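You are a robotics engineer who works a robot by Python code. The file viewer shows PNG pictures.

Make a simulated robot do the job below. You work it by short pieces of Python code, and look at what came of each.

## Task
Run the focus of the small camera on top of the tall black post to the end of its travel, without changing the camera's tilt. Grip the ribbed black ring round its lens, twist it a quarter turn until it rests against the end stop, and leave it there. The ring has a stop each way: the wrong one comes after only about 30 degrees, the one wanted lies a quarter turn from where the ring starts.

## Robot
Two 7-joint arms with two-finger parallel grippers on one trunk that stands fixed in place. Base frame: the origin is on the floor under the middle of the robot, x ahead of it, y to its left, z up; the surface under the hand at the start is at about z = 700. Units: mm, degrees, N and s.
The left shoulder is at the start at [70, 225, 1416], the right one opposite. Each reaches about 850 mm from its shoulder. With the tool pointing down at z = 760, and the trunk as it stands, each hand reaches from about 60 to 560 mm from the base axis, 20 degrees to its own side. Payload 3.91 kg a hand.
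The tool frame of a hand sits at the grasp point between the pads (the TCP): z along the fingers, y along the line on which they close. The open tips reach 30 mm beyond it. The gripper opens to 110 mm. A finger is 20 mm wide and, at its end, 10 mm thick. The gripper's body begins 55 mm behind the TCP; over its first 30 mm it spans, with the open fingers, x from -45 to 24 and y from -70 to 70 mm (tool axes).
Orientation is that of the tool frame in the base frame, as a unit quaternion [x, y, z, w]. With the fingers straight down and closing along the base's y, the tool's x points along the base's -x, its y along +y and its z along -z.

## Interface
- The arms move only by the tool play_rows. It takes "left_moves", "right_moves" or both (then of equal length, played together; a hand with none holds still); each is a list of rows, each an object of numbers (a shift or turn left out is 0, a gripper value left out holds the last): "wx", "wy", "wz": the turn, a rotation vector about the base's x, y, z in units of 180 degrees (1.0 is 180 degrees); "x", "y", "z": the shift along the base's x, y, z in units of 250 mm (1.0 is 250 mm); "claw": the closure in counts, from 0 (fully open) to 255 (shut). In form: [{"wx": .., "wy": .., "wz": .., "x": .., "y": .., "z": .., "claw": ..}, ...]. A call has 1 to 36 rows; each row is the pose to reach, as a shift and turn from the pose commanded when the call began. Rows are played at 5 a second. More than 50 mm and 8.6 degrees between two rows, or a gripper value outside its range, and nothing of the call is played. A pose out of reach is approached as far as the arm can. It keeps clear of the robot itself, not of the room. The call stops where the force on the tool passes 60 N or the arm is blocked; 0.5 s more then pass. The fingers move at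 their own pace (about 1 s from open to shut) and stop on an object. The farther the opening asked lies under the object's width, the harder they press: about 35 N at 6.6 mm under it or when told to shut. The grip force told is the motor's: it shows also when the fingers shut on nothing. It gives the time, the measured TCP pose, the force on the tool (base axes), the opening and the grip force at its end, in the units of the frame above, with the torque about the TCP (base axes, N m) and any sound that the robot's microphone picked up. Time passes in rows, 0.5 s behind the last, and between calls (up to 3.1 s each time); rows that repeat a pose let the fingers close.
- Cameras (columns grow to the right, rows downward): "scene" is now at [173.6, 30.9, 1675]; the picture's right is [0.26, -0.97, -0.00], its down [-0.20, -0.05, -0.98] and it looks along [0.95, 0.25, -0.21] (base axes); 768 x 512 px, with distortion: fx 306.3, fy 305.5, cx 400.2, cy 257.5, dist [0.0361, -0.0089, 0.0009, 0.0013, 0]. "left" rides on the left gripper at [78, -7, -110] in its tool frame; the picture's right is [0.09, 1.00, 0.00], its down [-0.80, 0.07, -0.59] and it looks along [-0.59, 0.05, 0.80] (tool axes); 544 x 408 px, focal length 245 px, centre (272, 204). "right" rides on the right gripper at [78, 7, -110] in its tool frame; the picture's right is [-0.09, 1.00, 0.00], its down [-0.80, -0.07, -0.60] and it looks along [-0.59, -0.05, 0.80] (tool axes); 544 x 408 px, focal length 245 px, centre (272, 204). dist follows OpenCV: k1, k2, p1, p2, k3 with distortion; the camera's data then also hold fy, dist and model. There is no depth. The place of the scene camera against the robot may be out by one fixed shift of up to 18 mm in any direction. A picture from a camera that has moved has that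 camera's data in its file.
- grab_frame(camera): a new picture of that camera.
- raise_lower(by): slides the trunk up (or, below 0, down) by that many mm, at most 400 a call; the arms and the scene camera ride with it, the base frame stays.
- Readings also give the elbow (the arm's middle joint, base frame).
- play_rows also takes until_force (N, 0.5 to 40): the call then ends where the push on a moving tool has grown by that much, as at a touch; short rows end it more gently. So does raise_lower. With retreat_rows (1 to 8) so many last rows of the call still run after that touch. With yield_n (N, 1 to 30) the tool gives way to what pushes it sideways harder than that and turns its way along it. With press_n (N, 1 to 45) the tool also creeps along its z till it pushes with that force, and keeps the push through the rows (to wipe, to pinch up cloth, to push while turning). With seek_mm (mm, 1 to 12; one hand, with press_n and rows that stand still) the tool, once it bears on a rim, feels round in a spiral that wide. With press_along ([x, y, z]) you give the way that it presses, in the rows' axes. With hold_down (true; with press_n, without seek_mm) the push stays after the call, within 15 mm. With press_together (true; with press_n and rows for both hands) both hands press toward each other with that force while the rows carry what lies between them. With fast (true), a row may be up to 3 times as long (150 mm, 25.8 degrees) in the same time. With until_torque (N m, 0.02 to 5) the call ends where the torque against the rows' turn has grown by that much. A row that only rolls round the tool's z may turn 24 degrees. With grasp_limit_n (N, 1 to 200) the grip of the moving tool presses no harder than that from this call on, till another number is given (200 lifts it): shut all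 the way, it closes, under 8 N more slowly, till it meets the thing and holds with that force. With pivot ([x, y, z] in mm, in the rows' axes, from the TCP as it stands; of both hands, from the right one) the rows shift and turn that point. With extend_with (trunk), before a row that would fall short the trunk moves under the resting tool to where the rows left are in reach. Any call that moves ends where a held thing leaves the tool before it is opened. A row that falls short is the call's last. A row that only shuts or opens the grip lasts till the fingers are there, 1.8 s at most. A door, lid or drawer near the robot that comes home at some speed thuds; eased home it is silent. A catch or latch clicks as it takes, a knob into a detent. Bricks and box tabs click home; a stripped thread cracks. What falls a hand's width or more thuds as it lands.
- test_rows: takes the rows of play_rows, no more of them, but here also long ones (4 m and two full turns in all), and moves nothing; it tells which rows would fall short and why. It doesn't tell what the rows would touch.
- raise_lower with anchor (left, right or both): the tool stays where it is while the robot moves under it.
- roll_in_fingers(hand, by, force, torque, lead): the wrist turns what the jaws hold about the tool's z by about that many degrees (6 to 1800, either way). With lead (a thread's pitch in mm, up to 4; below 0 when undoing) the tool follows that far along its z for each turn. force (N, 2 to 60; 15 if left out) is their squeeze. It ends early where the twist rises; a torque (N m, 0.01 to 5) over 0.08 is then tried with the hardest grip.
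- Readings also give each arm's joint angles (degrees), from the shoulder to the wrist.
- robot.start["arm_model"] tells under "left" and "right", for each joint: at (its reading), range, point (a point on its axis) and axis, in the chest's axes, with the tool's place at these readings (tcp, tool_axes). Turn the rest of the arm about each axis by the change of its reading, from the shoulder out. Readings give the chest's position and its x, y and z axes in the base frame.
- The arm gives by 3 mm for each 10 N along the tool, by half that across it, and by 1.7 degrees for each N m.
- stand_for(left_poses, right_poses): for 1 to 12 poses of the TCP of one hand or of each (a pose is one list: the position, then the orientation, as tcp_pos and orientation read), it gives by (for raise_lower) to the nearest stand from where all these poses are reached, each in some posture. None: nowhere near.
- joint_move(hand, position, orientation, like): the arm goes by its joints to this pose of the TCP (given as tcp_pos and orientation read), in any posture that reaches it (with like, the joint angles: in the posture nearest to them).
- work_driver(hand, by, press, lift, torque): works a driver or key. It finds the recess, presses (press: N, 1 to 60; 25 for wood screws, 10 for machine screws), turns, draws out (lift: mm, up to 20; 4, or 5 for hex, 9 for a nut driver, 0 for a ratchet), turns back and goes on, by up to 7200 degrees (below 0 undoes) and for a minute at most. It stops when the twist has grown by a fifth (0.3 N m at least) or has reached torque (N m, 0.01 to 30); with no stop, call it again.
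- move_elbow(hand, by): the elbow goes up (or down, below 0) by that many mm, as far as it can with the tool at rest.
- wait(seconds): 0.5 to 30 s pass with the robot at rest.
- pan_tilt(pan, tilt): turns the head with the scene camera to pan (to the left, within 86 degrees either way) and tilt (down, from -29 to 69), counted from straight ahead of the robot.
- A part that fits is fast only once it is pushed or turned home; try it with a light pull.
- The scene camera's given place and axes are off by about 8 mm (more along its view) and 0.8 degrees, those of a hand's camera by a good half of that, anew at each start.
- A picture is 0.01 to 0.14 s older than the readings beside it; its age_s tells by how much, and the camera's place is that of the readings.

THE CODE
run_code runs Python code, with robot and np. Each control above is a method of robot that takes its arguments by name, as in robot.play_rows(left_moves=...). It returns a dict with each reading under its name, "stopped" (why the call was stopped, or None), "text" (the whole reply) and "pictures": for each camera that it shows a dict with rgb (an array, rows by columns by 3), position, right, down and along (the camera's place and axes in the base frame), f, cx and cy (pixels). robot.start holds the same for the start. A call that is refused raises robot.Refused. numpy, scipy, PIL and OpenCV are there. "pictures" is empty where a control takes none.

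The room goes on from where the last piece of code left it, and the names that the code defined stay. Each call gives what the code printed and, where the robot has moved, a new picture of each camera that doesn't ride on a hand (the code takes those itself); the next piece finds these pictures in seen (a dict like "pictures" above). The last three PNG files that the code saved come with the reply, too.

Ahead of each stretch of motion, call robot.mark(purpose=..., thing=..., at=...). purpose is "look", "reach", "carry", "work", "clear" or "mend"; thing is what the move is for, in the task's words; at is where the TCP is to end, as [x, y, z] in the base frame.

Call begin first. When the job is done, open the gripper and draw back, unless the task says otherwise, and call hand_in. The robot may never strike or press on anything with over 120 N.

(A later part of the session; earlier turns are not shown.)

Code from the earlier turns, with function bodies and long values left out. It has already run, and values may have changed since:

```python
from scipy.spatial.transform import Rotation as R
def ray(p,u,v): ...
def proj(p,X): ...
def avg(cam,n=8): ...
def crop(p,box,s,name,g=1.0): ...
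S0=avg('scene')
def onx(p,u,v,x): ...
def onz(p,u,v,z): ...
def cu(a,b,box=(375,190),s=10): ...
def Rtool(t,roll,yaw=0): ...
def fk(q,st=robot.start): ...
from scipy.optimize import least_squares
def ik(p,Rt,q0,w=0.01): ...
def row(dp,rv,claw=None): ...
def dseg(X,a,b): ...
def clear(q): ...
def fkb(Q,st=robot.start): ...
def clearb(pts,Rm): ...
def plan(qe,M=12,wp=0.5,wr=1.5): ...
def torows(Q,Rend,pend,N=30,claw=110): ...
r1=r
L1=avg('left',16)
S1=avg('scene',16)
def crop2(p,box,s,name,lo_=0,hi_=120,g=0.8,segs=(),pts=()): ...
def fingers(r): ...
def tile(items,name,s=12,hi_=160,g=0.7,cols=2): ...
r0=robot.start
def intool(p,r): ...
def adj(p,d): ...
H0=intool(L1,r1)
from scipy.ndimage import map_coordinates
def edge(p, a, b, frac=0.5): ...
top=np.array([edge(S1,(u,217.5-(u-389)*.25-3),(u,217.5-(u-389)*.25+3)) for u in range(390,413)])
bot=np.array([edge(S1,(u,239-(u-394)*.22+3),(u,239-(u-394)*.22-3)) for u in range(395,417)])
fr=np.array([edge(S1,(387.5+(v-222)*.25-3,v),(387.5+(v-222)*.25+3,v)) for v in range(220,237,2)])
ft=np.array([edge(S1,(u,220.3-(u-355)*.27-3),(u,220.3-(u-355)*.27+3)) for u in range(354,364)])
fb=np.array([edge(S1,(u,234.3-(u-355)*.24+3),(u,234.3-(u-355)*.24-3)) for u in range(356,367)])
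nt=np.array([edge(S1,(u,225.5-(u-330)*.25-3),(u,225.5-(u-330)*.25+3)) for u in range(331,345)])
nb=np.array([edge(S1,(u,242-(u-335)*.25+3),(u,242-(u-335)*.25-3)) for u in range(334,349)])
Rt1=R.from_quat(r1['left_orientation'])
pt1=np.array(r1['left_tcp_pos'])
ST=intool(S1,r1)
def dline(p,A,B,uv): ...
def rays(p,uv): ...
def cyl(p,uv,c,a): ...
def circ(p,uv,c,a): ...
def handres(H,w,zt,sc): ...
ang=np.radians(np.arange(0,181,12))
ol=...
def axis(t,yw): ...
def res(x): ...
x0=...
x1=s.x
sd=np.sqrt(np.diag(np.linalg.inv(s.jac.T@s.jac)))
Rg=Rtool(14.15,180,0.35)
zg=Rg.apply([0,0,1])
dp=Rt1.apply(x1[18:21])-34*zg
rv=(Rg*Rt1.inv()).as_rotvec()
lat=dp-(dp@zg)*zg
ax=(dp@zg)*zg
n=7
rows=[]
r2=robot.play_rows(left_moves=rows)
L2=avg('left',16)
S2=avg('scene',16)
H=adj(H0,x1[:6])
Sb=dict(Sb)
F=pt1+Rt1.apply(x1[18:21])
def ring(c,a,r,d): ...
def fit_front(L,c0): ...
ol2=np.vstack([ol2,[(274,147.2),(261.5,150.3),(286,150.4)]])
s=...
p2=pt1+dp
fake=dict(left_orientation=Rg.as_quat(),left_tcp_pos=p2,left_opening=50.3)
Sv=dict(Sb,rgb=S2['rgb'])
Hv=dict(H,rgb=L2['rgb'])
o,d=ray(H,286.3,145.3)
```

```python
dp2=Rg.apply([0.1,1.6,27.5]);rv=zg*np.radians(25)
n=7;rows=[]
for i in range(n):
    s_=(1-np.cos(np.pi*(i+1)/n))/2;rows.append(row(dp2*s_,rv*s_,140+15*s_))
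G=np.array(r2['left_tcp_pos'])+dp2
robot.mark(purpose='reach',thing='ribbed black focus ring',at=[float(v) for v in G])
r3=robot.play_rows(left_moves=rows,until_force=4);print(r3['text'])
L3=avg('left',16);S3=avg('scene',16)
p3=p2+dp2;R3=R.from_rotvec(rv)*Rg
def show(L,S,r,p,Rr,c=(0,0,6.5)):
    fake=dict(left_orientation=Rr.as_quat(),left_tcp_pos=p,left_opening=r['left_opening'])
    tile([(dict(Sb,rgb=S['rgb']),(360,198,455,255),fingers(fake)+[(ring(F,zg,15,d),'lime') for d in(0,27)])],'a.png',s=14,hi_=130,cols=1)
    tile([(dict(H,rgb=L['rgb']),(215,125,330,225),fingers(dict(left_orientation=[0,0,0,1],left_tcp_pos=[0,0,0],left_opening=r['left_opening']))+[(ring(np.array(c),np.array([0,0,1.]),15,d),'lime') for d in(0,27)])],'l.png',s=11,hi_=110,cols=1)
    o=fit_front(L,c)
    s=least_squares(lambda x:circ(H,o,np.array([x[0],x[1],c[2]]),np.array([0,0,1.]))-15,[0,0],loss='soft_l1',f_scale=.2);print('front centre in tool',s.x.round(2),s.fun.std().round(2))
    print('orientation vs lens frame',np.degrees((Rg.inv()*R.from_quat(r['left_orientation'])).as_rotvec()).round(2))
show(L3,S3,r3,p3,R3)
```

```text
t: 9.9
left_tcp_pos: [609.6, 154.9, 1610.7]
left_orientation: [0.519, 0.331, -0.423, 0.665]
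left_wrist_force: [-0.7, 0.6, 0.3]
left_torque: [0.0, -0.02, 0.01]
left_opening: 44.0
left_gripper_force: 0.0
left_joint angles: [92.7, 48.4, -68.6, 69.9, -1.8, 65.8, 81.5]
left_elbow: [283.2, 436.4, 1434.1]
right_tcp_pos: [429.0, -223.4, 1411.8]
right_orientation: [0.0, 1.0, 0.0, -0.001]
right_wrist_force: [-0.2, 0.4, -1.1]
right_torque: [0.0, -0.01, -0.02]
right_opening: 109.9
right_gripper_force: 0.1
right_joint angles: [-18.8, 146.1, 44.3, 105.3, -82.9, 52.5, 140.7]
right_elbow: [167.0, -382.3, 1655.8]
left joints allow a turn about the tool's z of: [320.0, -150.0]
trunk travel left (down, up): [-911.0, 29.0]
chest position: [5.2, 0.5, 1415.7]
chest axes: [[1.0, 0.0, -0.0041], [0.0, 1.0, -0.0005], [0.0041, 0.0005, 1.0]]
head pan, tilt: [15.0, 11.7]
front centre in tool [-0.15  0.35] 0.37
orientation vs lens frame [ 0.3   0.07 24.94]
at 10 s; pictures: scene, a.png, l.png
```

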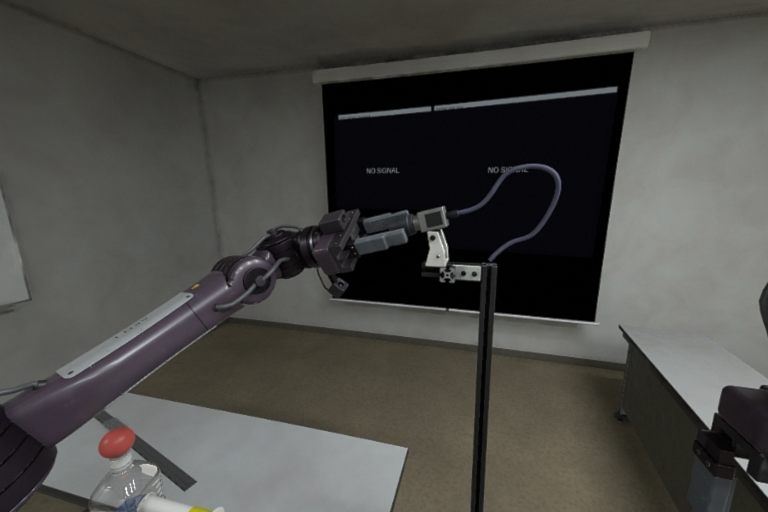

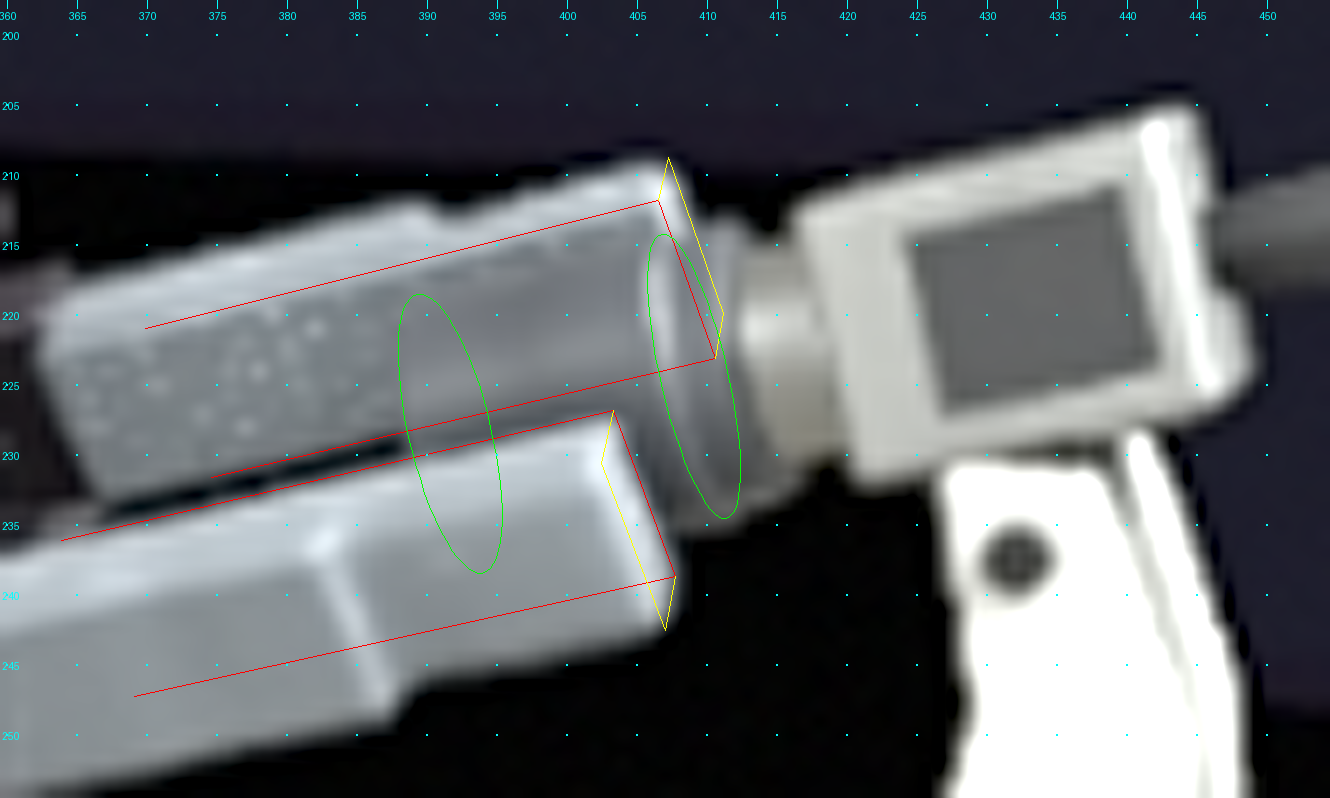

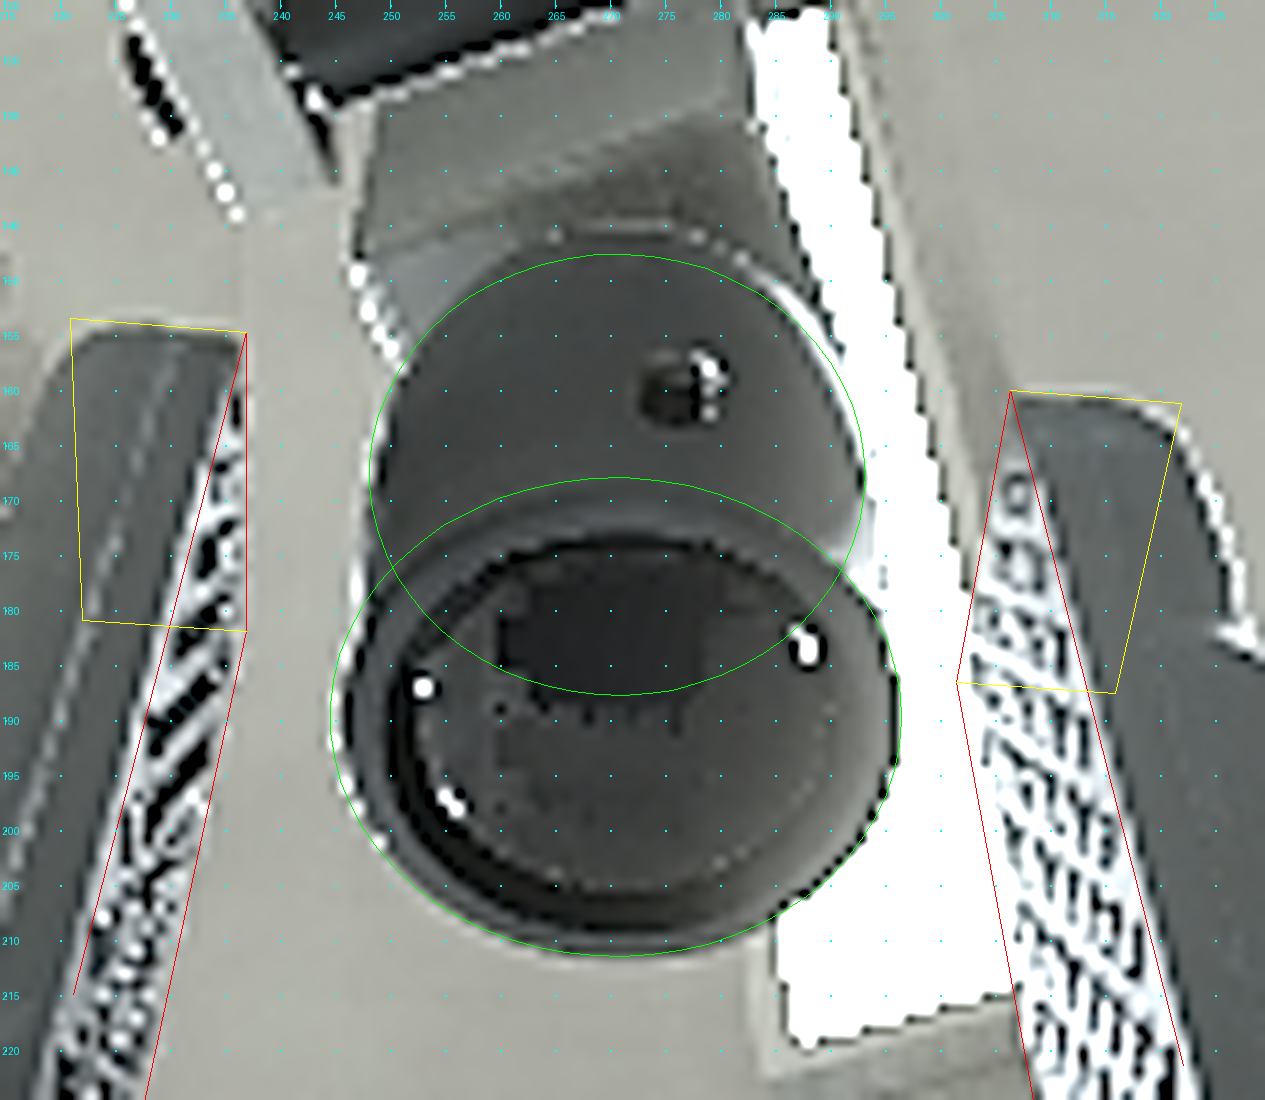

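```python
d=R3.apply([0,0.4,0]);p4=p3+d
robot.mark(purpose='reach',thing='ribbed black focus ring',at=[float(v) for v in G])
r4=robot.play_rows(left_moves=[row(d,np.zeros(3),155),row(d,np.zeros(3),255)],grasp_limit_n=12);print(r4['text'])
L4=avg('left',16);S4=avg('scene',16)
show(L4,S4,r4,p4,R3)
def tilt(S,ref=S2):
    a=ref['rgb'].mean(2).astype(np.float32);b=S['rgb'].mean(2).astype(np.float32)
    out=[]
    for box in[(421,200,462,228),(424,232,480,284)]:
        uu,vv=np.meshgrid(np.arange(box[0],box[2]),np.arange(box[1],box[3]));X=np.c_[uu.ravel(),vv.ravel()]-np.array([432.3,237.6]);va=a[vv.ravel(),uu.ravel()]
        def f(x):
            t=np.radians(x[0]);Y=X@np.array([[np.cos(t),np.sin(t)],[-np.sin(t),np.cos(t)]])+x[1:3]+[432.3,237.6]
            return map_coordinates(b[180:300,400:500],[Y[:,1]-180,Y[:,0]-400],order=3,output=float)*x[3]+x[4]-va
        out.append(least_squares(f,[0.01,0.01,0.01,1,0.01],diff_step=None).x[:3].round(2))
    print('camera body (deg, px, px)',out[0],'bracket',out[1])
tilt(S4);tilt(S0)
```

```text
t: 11.7
left_tcp_pos: [609.8, 154.6, 1611.0]
left_orientation: [0.519, 0.33, -0.422, 0.666]
left_wrist_force: [-0.4, -0.4, 0.3]
left_torque: [-0.05, 0.02, 0.06]
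left_opening: 30.5
left_gripper_force: 10.0
left_joint angles: [92.7, 48.3, -68.6, 69.7, -1.9, 65.9, 81.3]
left_elbow: [285.8, 435.8, 1433.2]
right_tcp_pos: [429.1, -223.6, 1411.8]
right_orientation: [0.0, 1.0, 0.0, -0.001]
right_wrist_force: [0.2, 0.7, 0.1]
right_torque: [-0.01, -0.02, -0.03]
right_opening: 109.9
right_gripper_force: 0.1
right_joint angles: [-18.8, 146.1, 44.3, 105.2, -82.9, 52.5, 140.7]
right_elbow: [167.0, -382.3, 1655.8]
left joints allow a turn about the tool's z of: [320.0, -150.0]
trunk travel left (down, up): [-911.0, 29.0]
chest position: [5.1, 0.4, 1415.6]
chest axes: [[1.0, 0.0, -0.0041], [0.0, 1.0, -0.0004], [0.0041, 0.0004, 1.0]]
head pan, tilt: [15.0, 11.7]
front centre in tool [ 0.06 -0.07] 0.43
orientation vs lens frame [ 0.26  0.01 25.13]
camera body (deg, px, px) [-0.01 -0.03  0.03] bracket [ 0.01 -0.04 -0.01]
camera body (deg, px, px) [-0.17 -0.66 -0.21] bracket [-0.03 -0.63 -0.28]
at 12 s; pictures: scene, a.png, l.png
```

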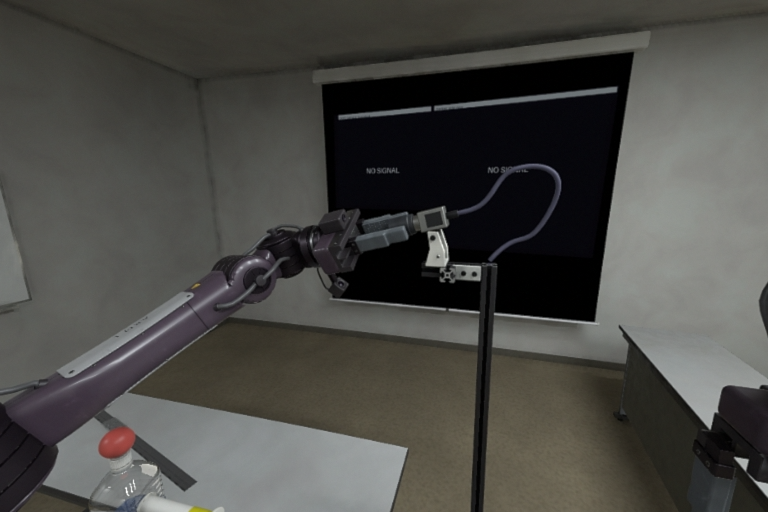

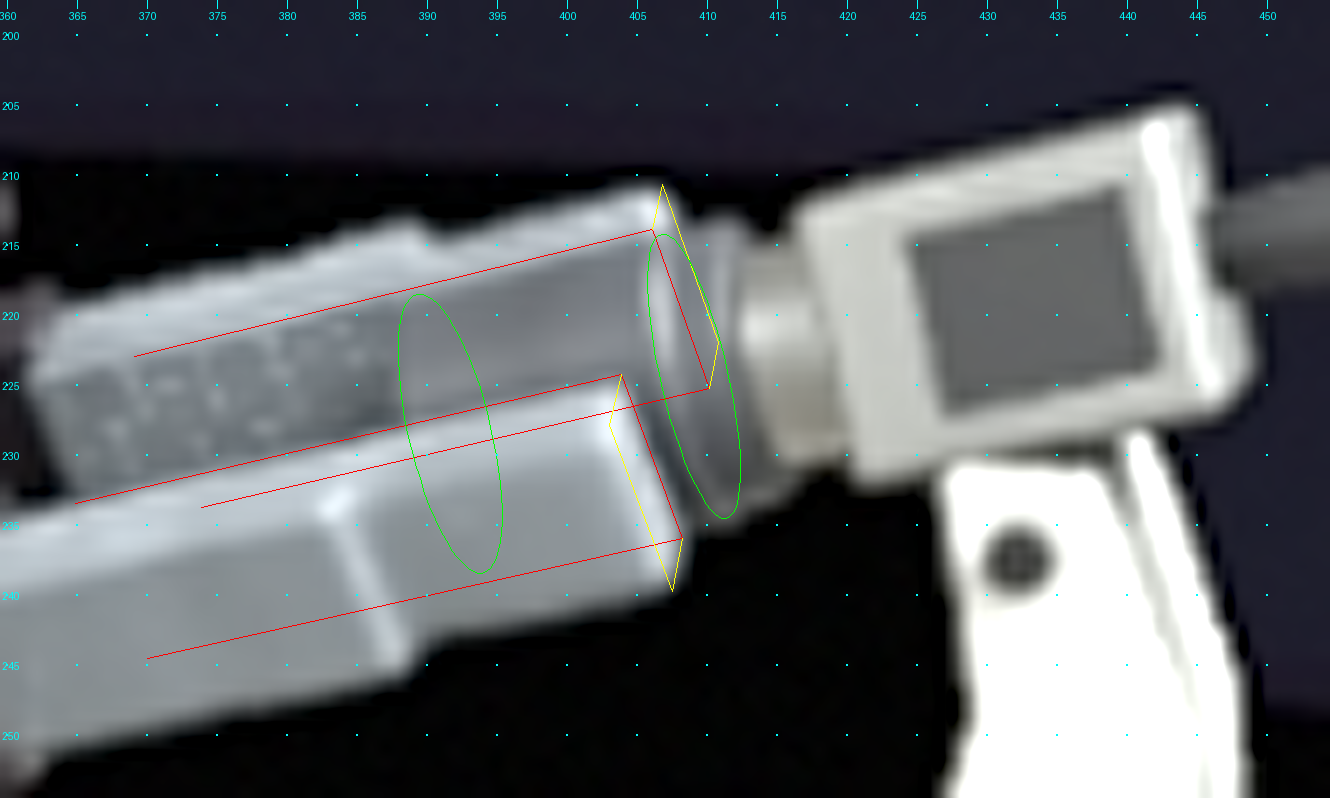

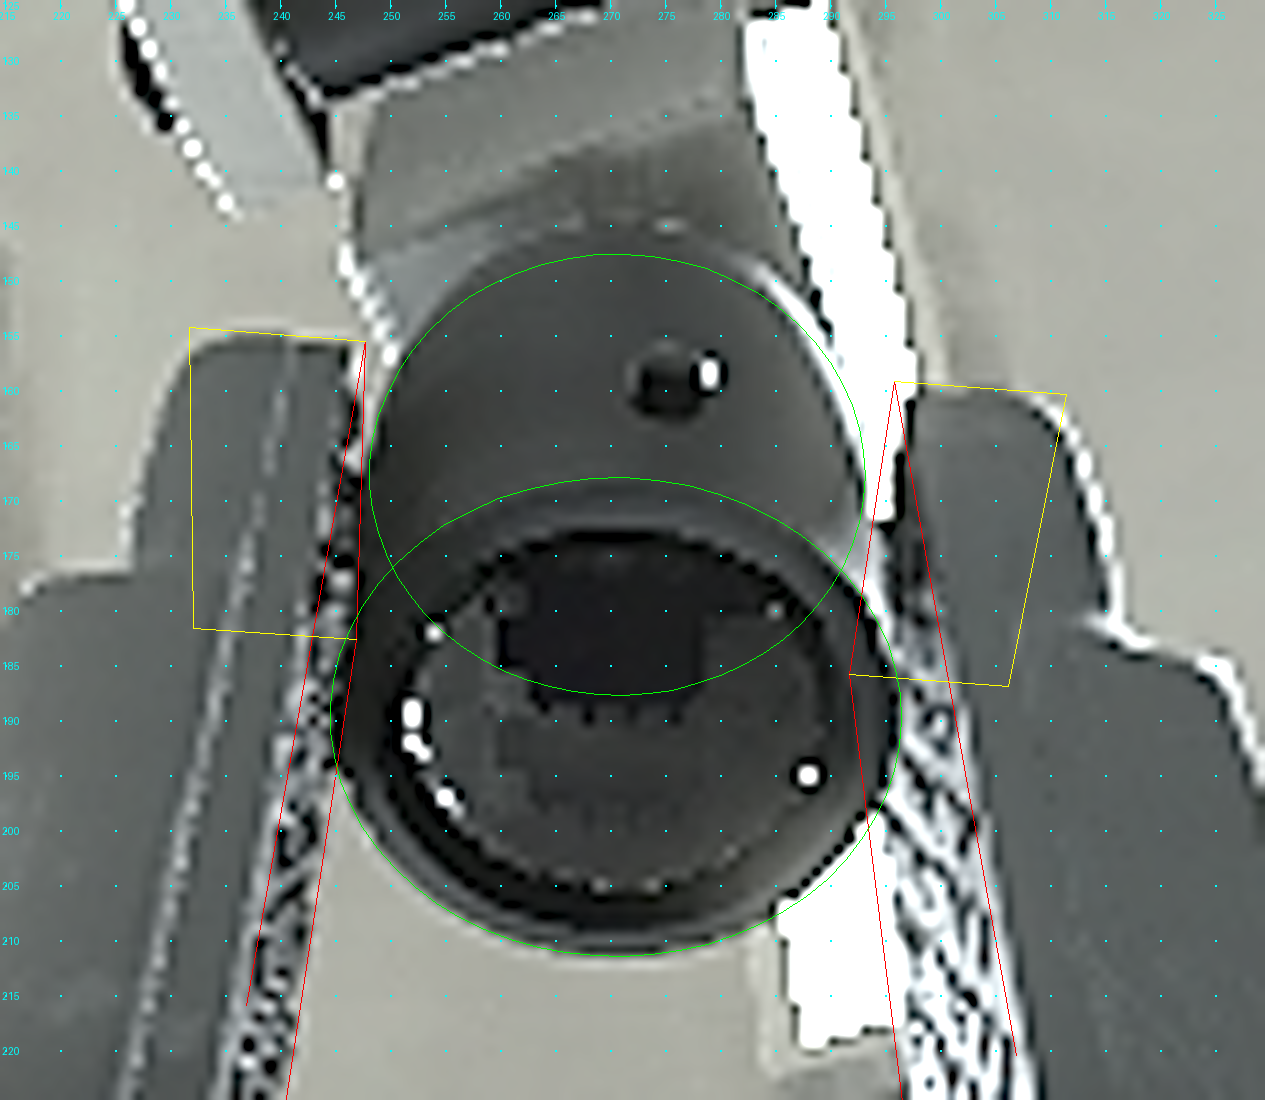

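```python
robot.mark(purpose='work',thing='ribbed black focus ring',at=[float(v) for v in G])
rows=[row(np.zeros(3),-zg*np.radians(a)) for a in np.arange(2.5,45.1,2.5)]
r5=robot.play_rows(left_moves=rows,until_torque=0.15);print(r5['text'])
L5=avg('left',8);S5=avg('scene',8)
show(L5,S5,r5,p4,R.from_quat(r5['left_orientation']));tilt(S5);print('axial torque',np.array(r5['left_torque'])@zg)
```

```text
t: 15.8
left_tcp_pos: [609.6, 154.8, 1610.9]
left_orientation: [-0.349, -0.506, 0.645, -0.454]
left_wrist_force: [0.6, 0.0, 1.8]
left_torque: [-0.08, -0.01, -0.09]
left_opening: 30.5
left_gripper_force: 10.3
left_joint angles: [90.0, 47.2, -61.1, 69.3, -14.7, 65.3, 117.3]
left_elbow: [287.4, 434.3, 1426.1]
right_tcp_pos: [428.1, -224.0, 1412.8]
right_orientation: [0.0, 1.0, 0.0, -0.001]
right_wrist_force: [-0.6, 0.8, 0.2]
right_torque: [0.0, 0.02, 0.0]
right_opening: 109.9
right_gripper_force: 0.1
right_joint angles: [-18.7, 146.2, 44.2, 105.2, -82.9, 52.6, 140.7]
right_elbow: [167.1, -379.8, 1654.5]
left joints allow a turn about the tool's z of: [360.0, -100.0]
trunk travel left (down, up): [-911.0, 29.0]
chest position: [5.6, -0.1, 1414.9]
chest axes: [[1.0, 0.0, -0.0041], [0.0, 1.0, -0.0003], [0.0041, 0.0003, 1.0]]
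head pan, tilt: [15.0, 11.7]
front centre in tool [ 0.24 -0.08] 0.26
orientation vs lens frame [ -0.19  -0.02 -20.22]
camera body (deg, px, px) [-0.05 -0.18 -0.3 ] bracket [ 0.02 -0.15 -0.35]
axial torque -0.012778968530068678
at 16 s; pictures: scene, a.png, l.png
```

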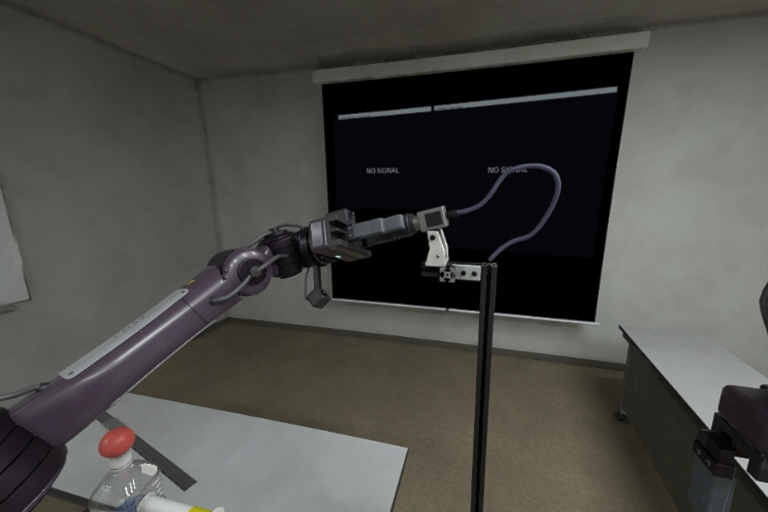

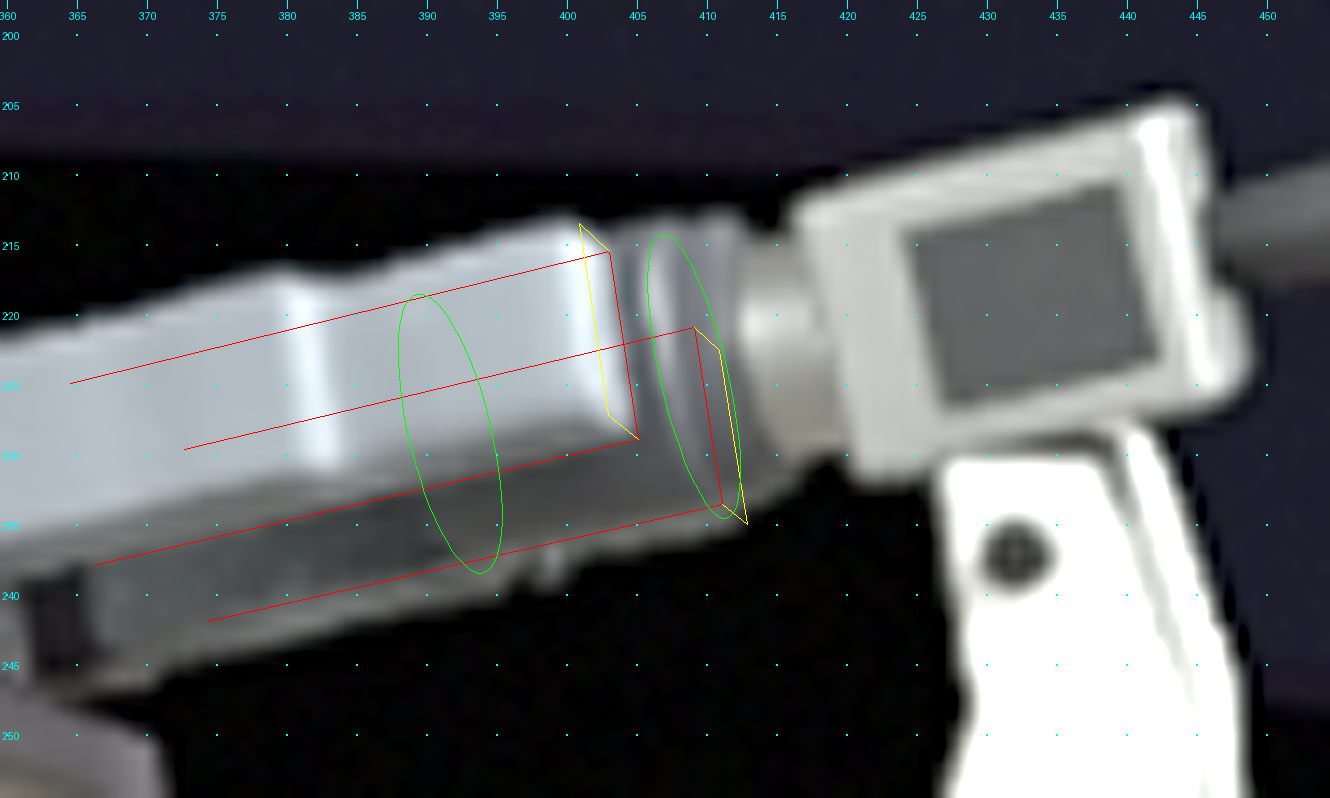

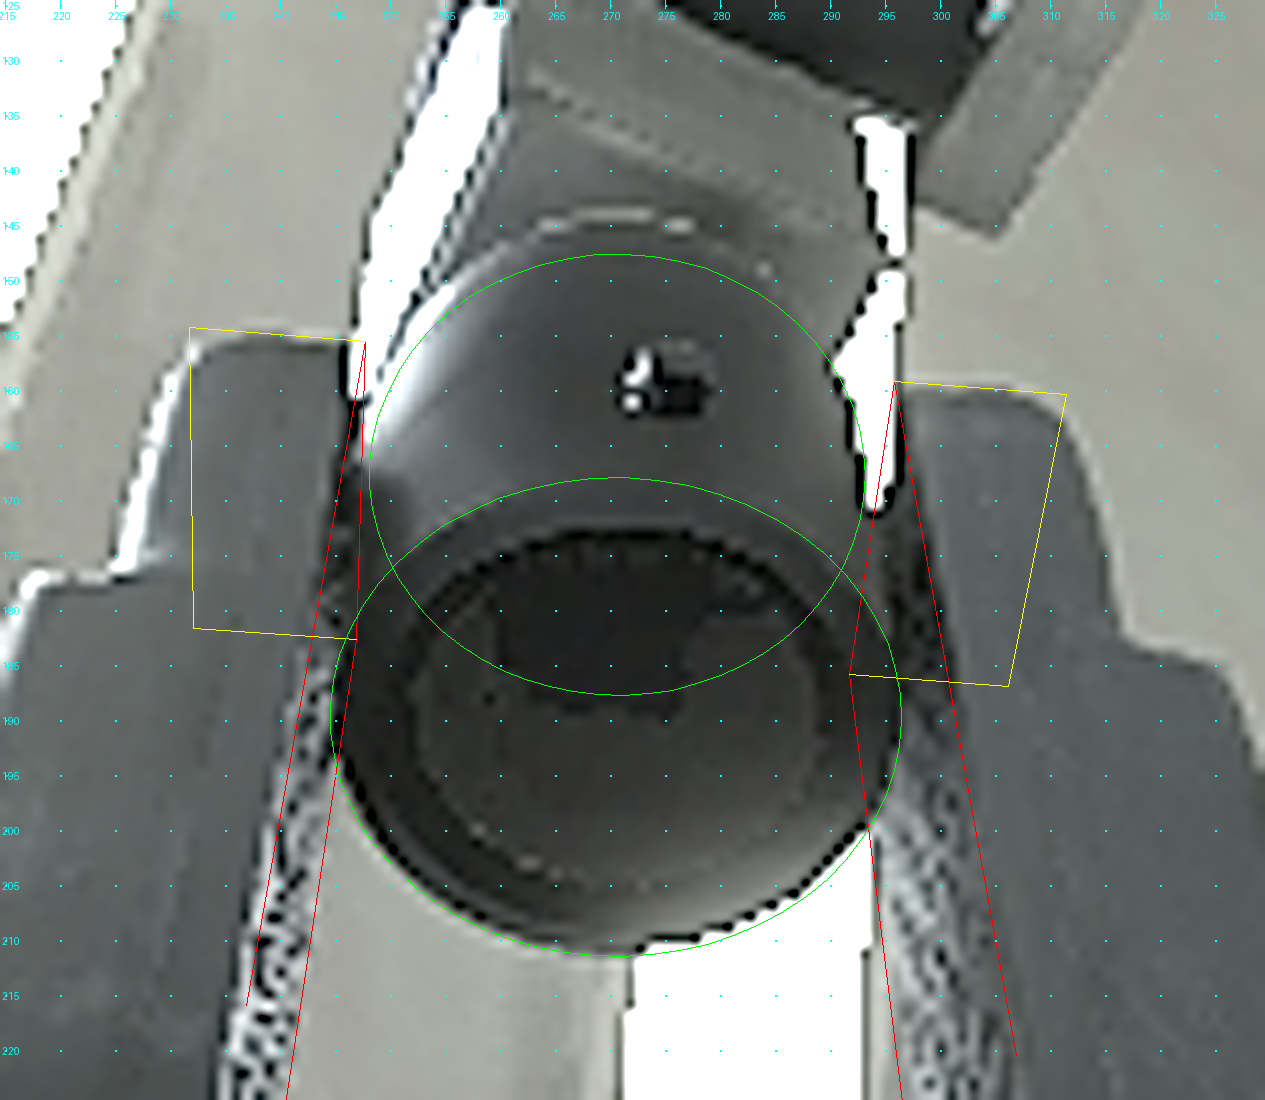

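```python
angs=list(np.arange(3,39.1,3))+list(np.arange(41,54.1,1))
rows=[row(np.zeros(3),-zg*np.radians(a)) for a in angs]
t=robot.test_rows(left_moves=rows)['text'];print(t)
if t.startswith('every'):
    robot.mark(purpose='work',thing='ribbed black focus ring',at=[float(v) for v in G])
    r6=robot.play_rows(left_moves=rows,until_torque=0.12);print(r6['text'])
    L6=avg('left',8);S6=avg('scene',8)
    show(L6,S6,r6,p4,R.from_quat(r6['left_orientation']));tilt(S6);print('axial torque',np.array(r6['left_torque'])@zg)
```

```text
every row is in reach
t: 20.8
left_tcp_pos: [609.8, 155.4, 1610.8]
left_orientation: [-0.119, -0.604, 0.773, -0.155]
left_wrist_force: [-1.3, 0.4, -0.3]
left_torque: [-0.05, -0.02, -0.07]
left_opening: 30.4
left_gripper_force: 9.2
left_joint angles: [87.5, 43.6, -50.3, 66.0, -36.0, 63.8, 148.9]
left_elbow: [296.5, 422.0, 1416.1]
right_tcp_pos: [428.1, -223.9, 1412.8]
right_orientation: [0.0, 1.0, 0.0, -0.001]
right_wrist_force: [-0.1, -0.2, -0.7]
right_torque: [0.02, -0.01, 0.05]
right_opening: 109.9
right_gripper_force: 0.1
right_joint angles: [-18.7, 146.2, 44.2, 105.2, -82.9, 52.6, 140.7]
right_elbow: [167.1, -379.8, 1654.5]
left joints allow a turn about the tool's z of: [360.0, -60.0]
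trunk travel left (down, up): [-910.0, 30.0]
chest position: [5.5, 0.0, 1414.9]
chest axes: [[1.0, 0.0, -0.004], [0.0, 1.0, -0.0003], [0.004, 0.0003, 1.0]]
head pan, tilt: [15.0, 11.7]
stopped in row 23 (left hand): the torque grew by the amount asked; the commanded pose is now the measured one
front centre in tool [ 0.5  -0.05] 0.33
orientation vs lens frame [  0.06   0.19 -67.55]
camera body (deg, px, px) [ 0.29 -0.11 -0.37] bracket [ 0.03 -0.1  -0.41]
axial torque 0.0019843651068352734
at 21 s; pictures: scene, a.png, l.png
```

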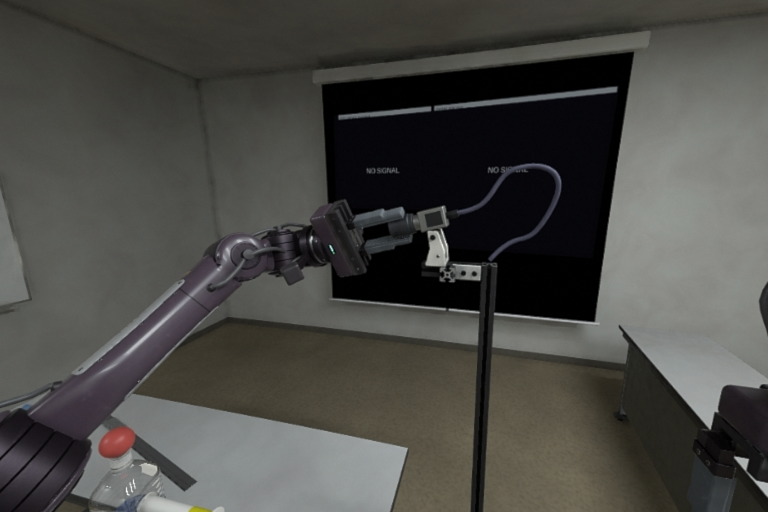

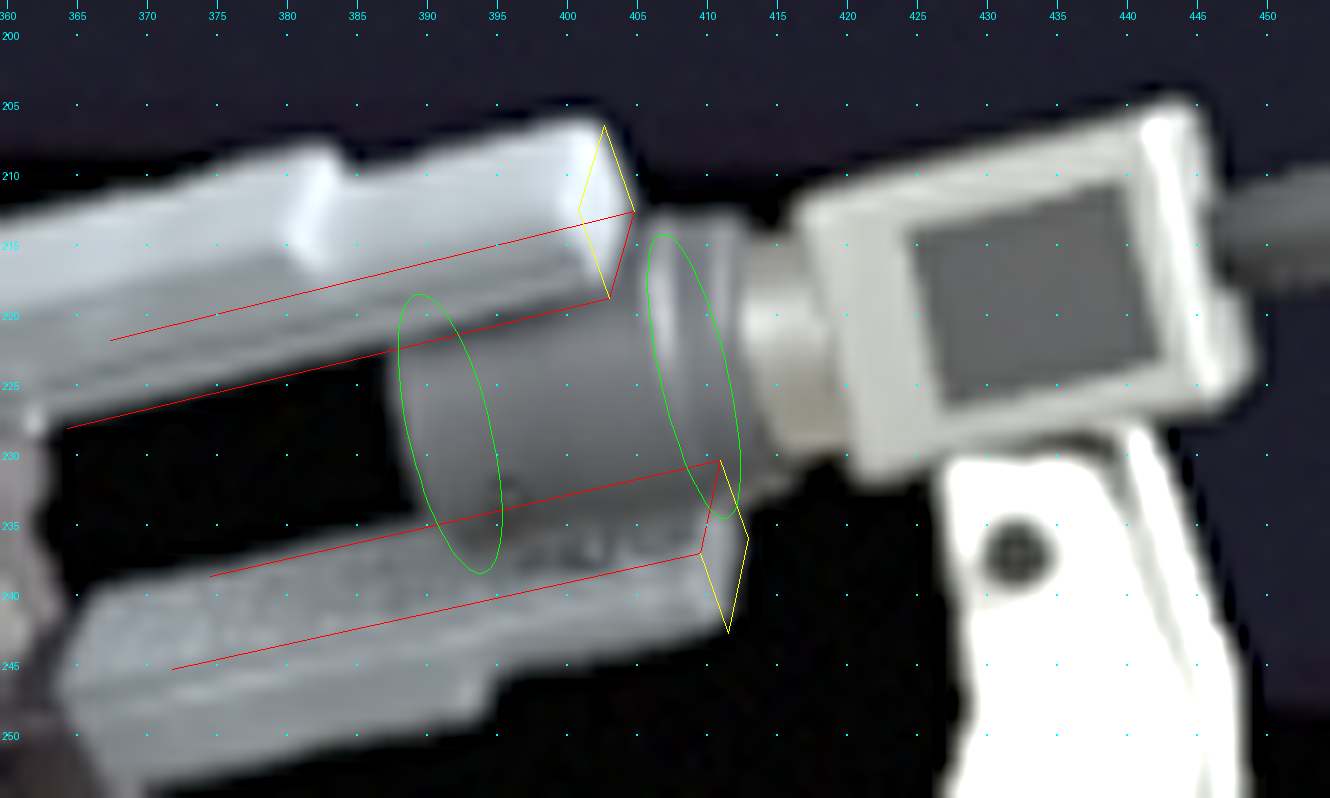

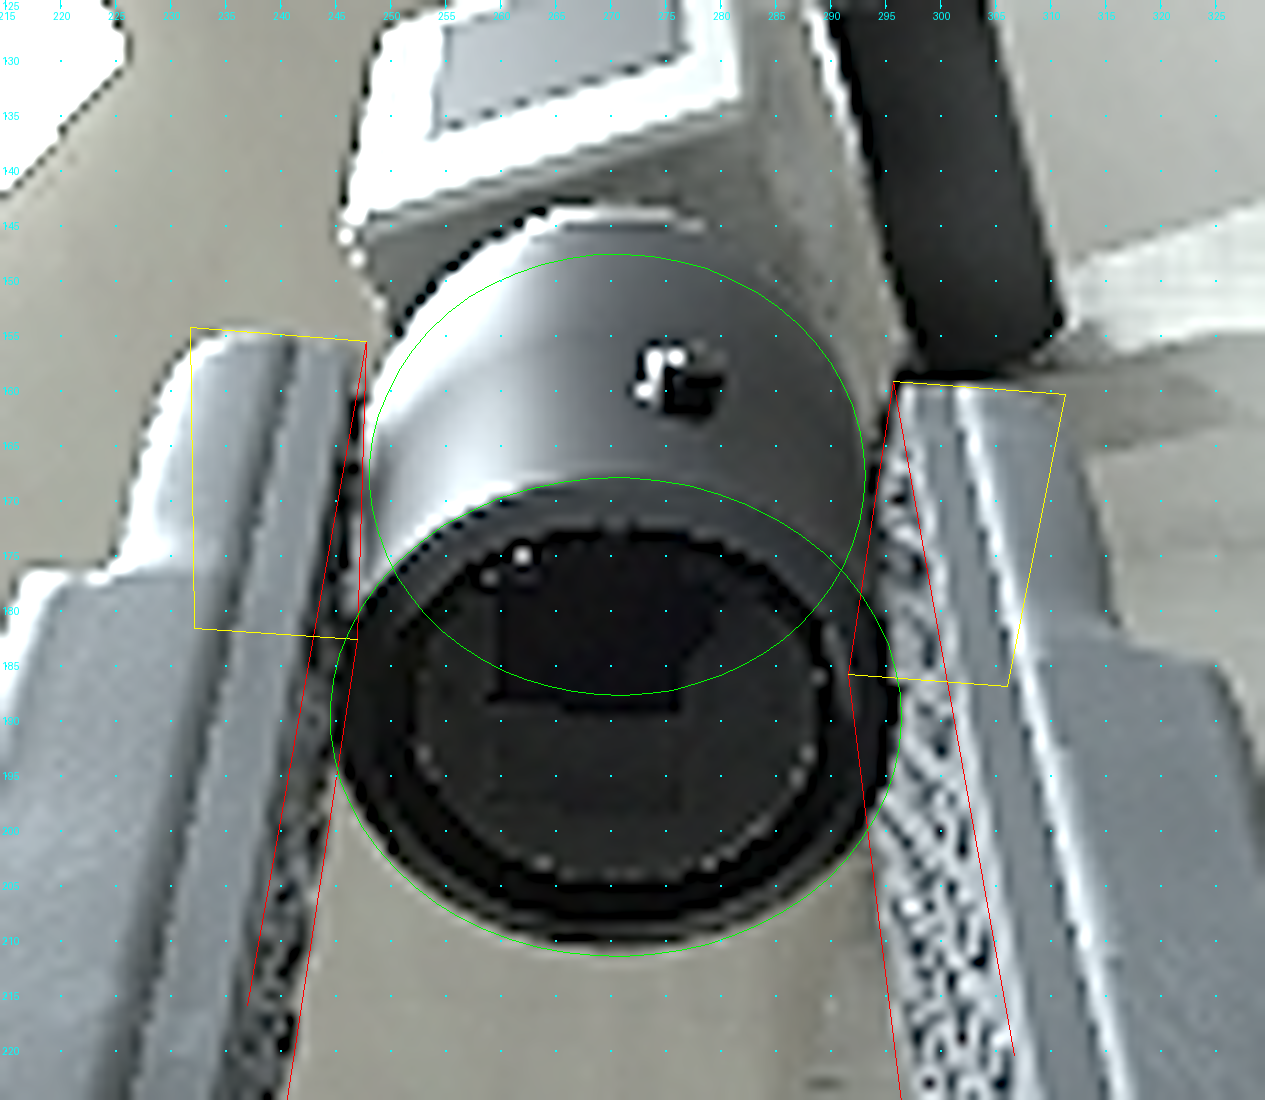

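```python
tile([(L,(264,148,288,172),[]) for L in (L4,L5,L6)],'l.png',s=20,hi_=110,cols=3)
def scr(u,v,c,rad=16.3):
    o,d=ray(H,u,v);o2=o[:2]-c;d2=d[:2];a=d2@d2;b=2*o2@d2;cc=o2@o2-rad**2;t=(-b-np.sqrt(b*b-4*a*cc))/2/a;X=o2+t*d2;return np.degrees(np.arctan2(X[1],X[0]))
print([round(scr(u,160,np.array([0.2,0])),1) for u in(275,276,277,278)])
```

```text
[np.float64(4.1), np.float64(6.1), np.float64(8.2), np.float64(10.3)]
at 21 s; pictures: l.png
```

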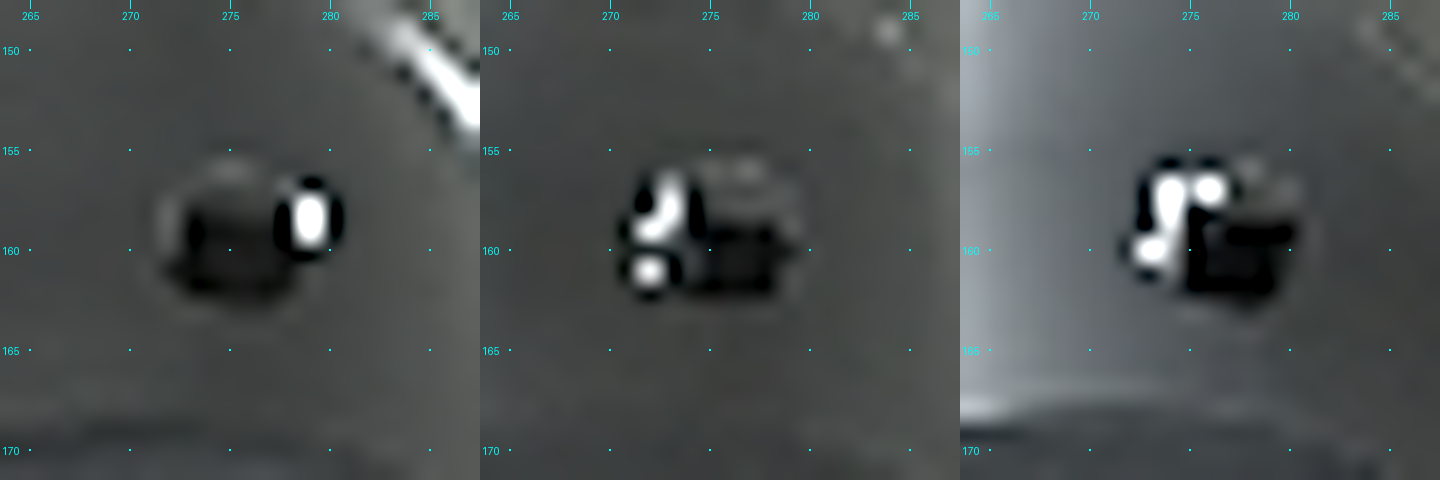

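```python
rv=-zg*np.radians(0.7);back=-zg*110
rows=[row(np.zeros(3),rv,255),row(np.zeros(3),rv,135)]
n=10
for i in range(n):
    s_=(1-np.cos(np.pi*(i+1)/n))/2;rows.append(row(back*s_,rv,135*(1-s_)))
t=robot.test_rows(left_moves=rows)['text'];print(t)
if t.startswith('every'):
    robot.mark(purpose='clear',thing='ribbed black focus ring',at=[float(v) for v in np.array(r6['left_tcp_pos'])+back])
    r7=robot.play_rows(left_moves=rows);print(r7['text'])
    L7=avg('left',12);S7=avg('scene',12);tilt(S7)
    R7=R.from_quat(r7['left_orientation']);c7=R7.inv().apply(F-np.array(r7['left_tcp_pos']));print(c7)
    o=fit_front(L7,[0,0,116.5])
    s=least_squares(lambda x:circ(H,o,np.array([x[0],x[1],116.5]),np.array([0,0,1.]))-15,[0,0],loss='soft_l1',f_scale=.2);c7=np.r_[s.x,116.5];print(c7)
    segs=[(ring(c7,np.array([0,0,1.]),15,0),'lime')]
    e=R7.inv().apply(Rg.apply([np.cos(np.radians(30.5-90)),np.sin(np.radians(30.5-90)),0]))
    segs.append((np.array([c7+[0,0,9]+e*k for k in(19,26)]),'red'))
    tile([(dict(H,rgb=L7['rgb']),(240,95,305,155),segs)],'l.png',s=16,hi_=140,cols=1)
    tile([(S,(380,195,465,290),[]) for S in(S1,S7)],'a.png',s=9,hi_=150,cols=2)
```

```text
every row is in reach
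t: 24.0
left_tcp_pos: [608.9, 262.1, 1584.2]
left_orientation: [-0.112, -0.605, 0.773, -0.153]
left_wrist_force: [0.9, 0.1, -0.8]
left_torque: [-0.03, 0.0, -0.01]
left_opening: 108.5
left_gripper_force: 0.0
left_joint angles: [91.9, 51.1, -59.6, 56.2, -38.6, 80.1, 144.8]
left_elbow: [271.5, 448.9, 1432.0]
right_tcp_pos: [427.6, -223.2, 1411.3]
right_orientation: [0.0, 1.0, 0.0, -0.001]
right_wrist_force: [-0.5, -0.5, -0.7]
right_torque: [0.0, 0.01, 0.03]
right_opening: 109.9
right_gripper_force: 0.0
right_joint angles: [-18.7, 146.2, 44.2, 105.2, -82.9, 52.6, 140.7]
right_elbow: [167.1, -379.8, 1654.5]
left joints allow a turn about the tool's z of: [360.0, -60.0]
trunk travel left (down, up): [-910.0, 30.0]
chest position: [5.9, 0.3, 1415.4]
chest axes: [[1.0, 0.0, -0.0041], [0.0, 1.0, -0.0008], [0.0041, 0.0008, 1.0]]
head pan, tilt: [15.0, 11.7]
camera body (deg, px, px) [ 0.36  0.59 -0.4 ] bracket [ 0.03  0.52 -0.39]
[  0.94549707  -0.49860222 114.75808073]
[  1.28196767  -0.17425772 116.5       ]
at 24 s; pictures: scene, l.png, a.png
```

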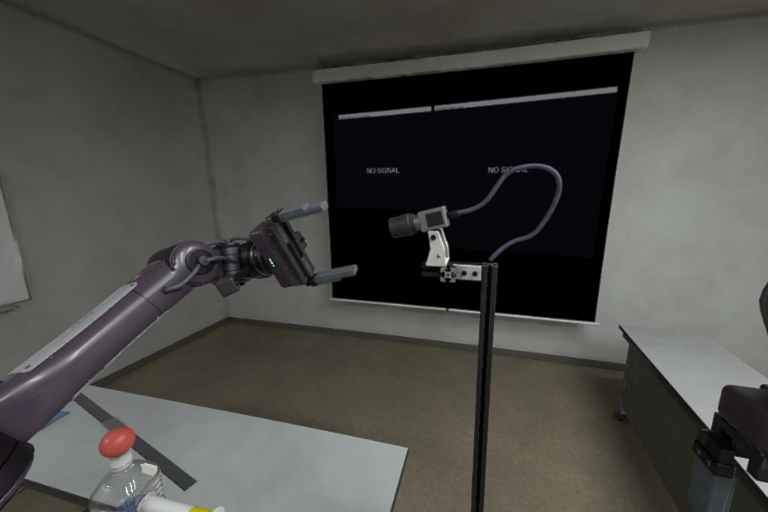

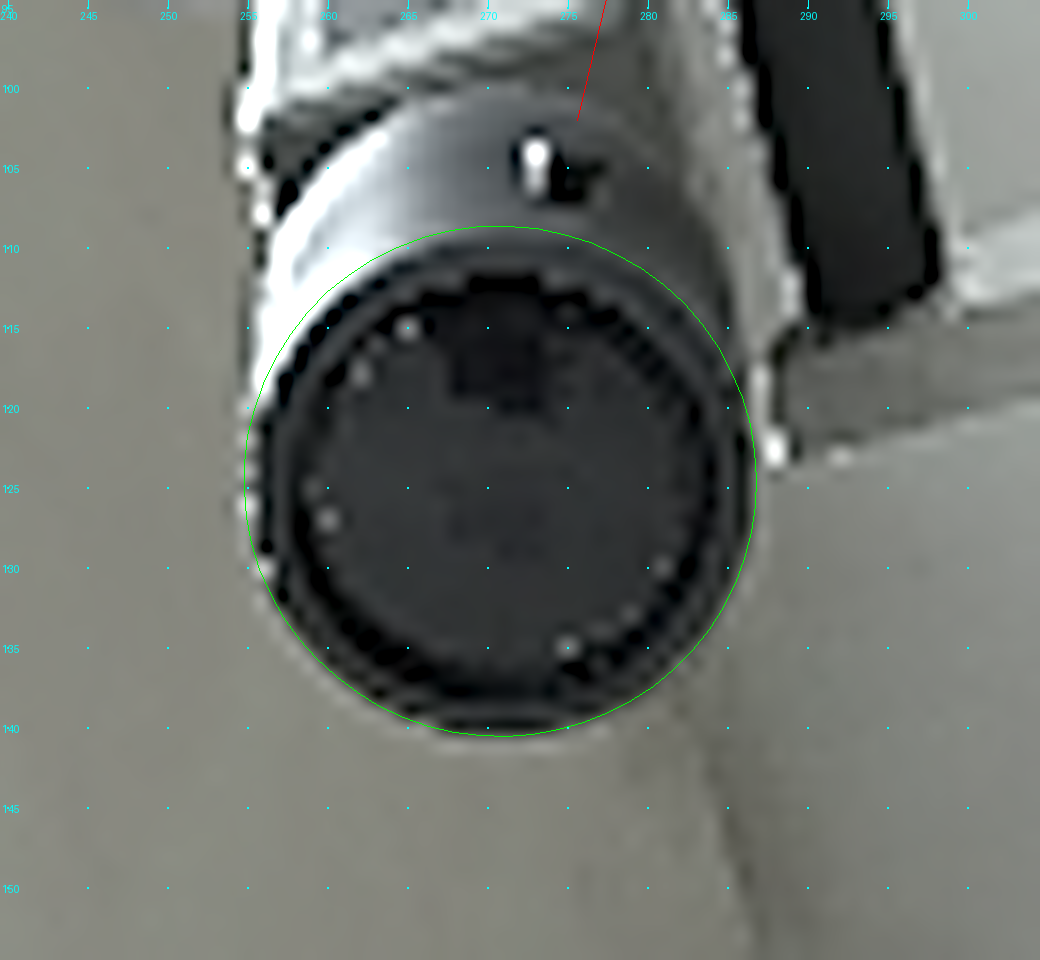

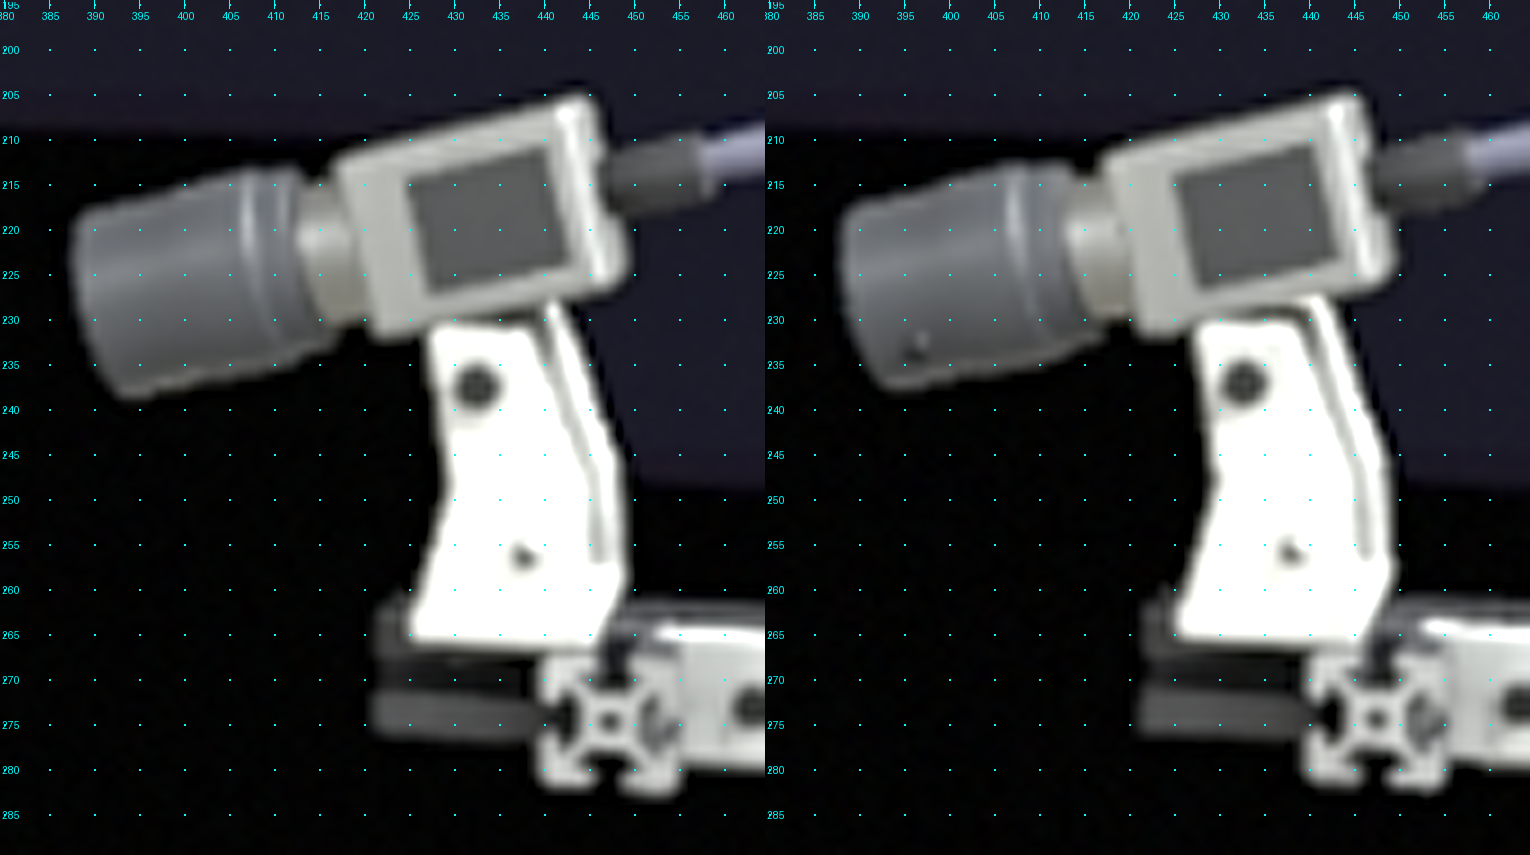

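Request:
hand_in()

```text
Handed in.
```

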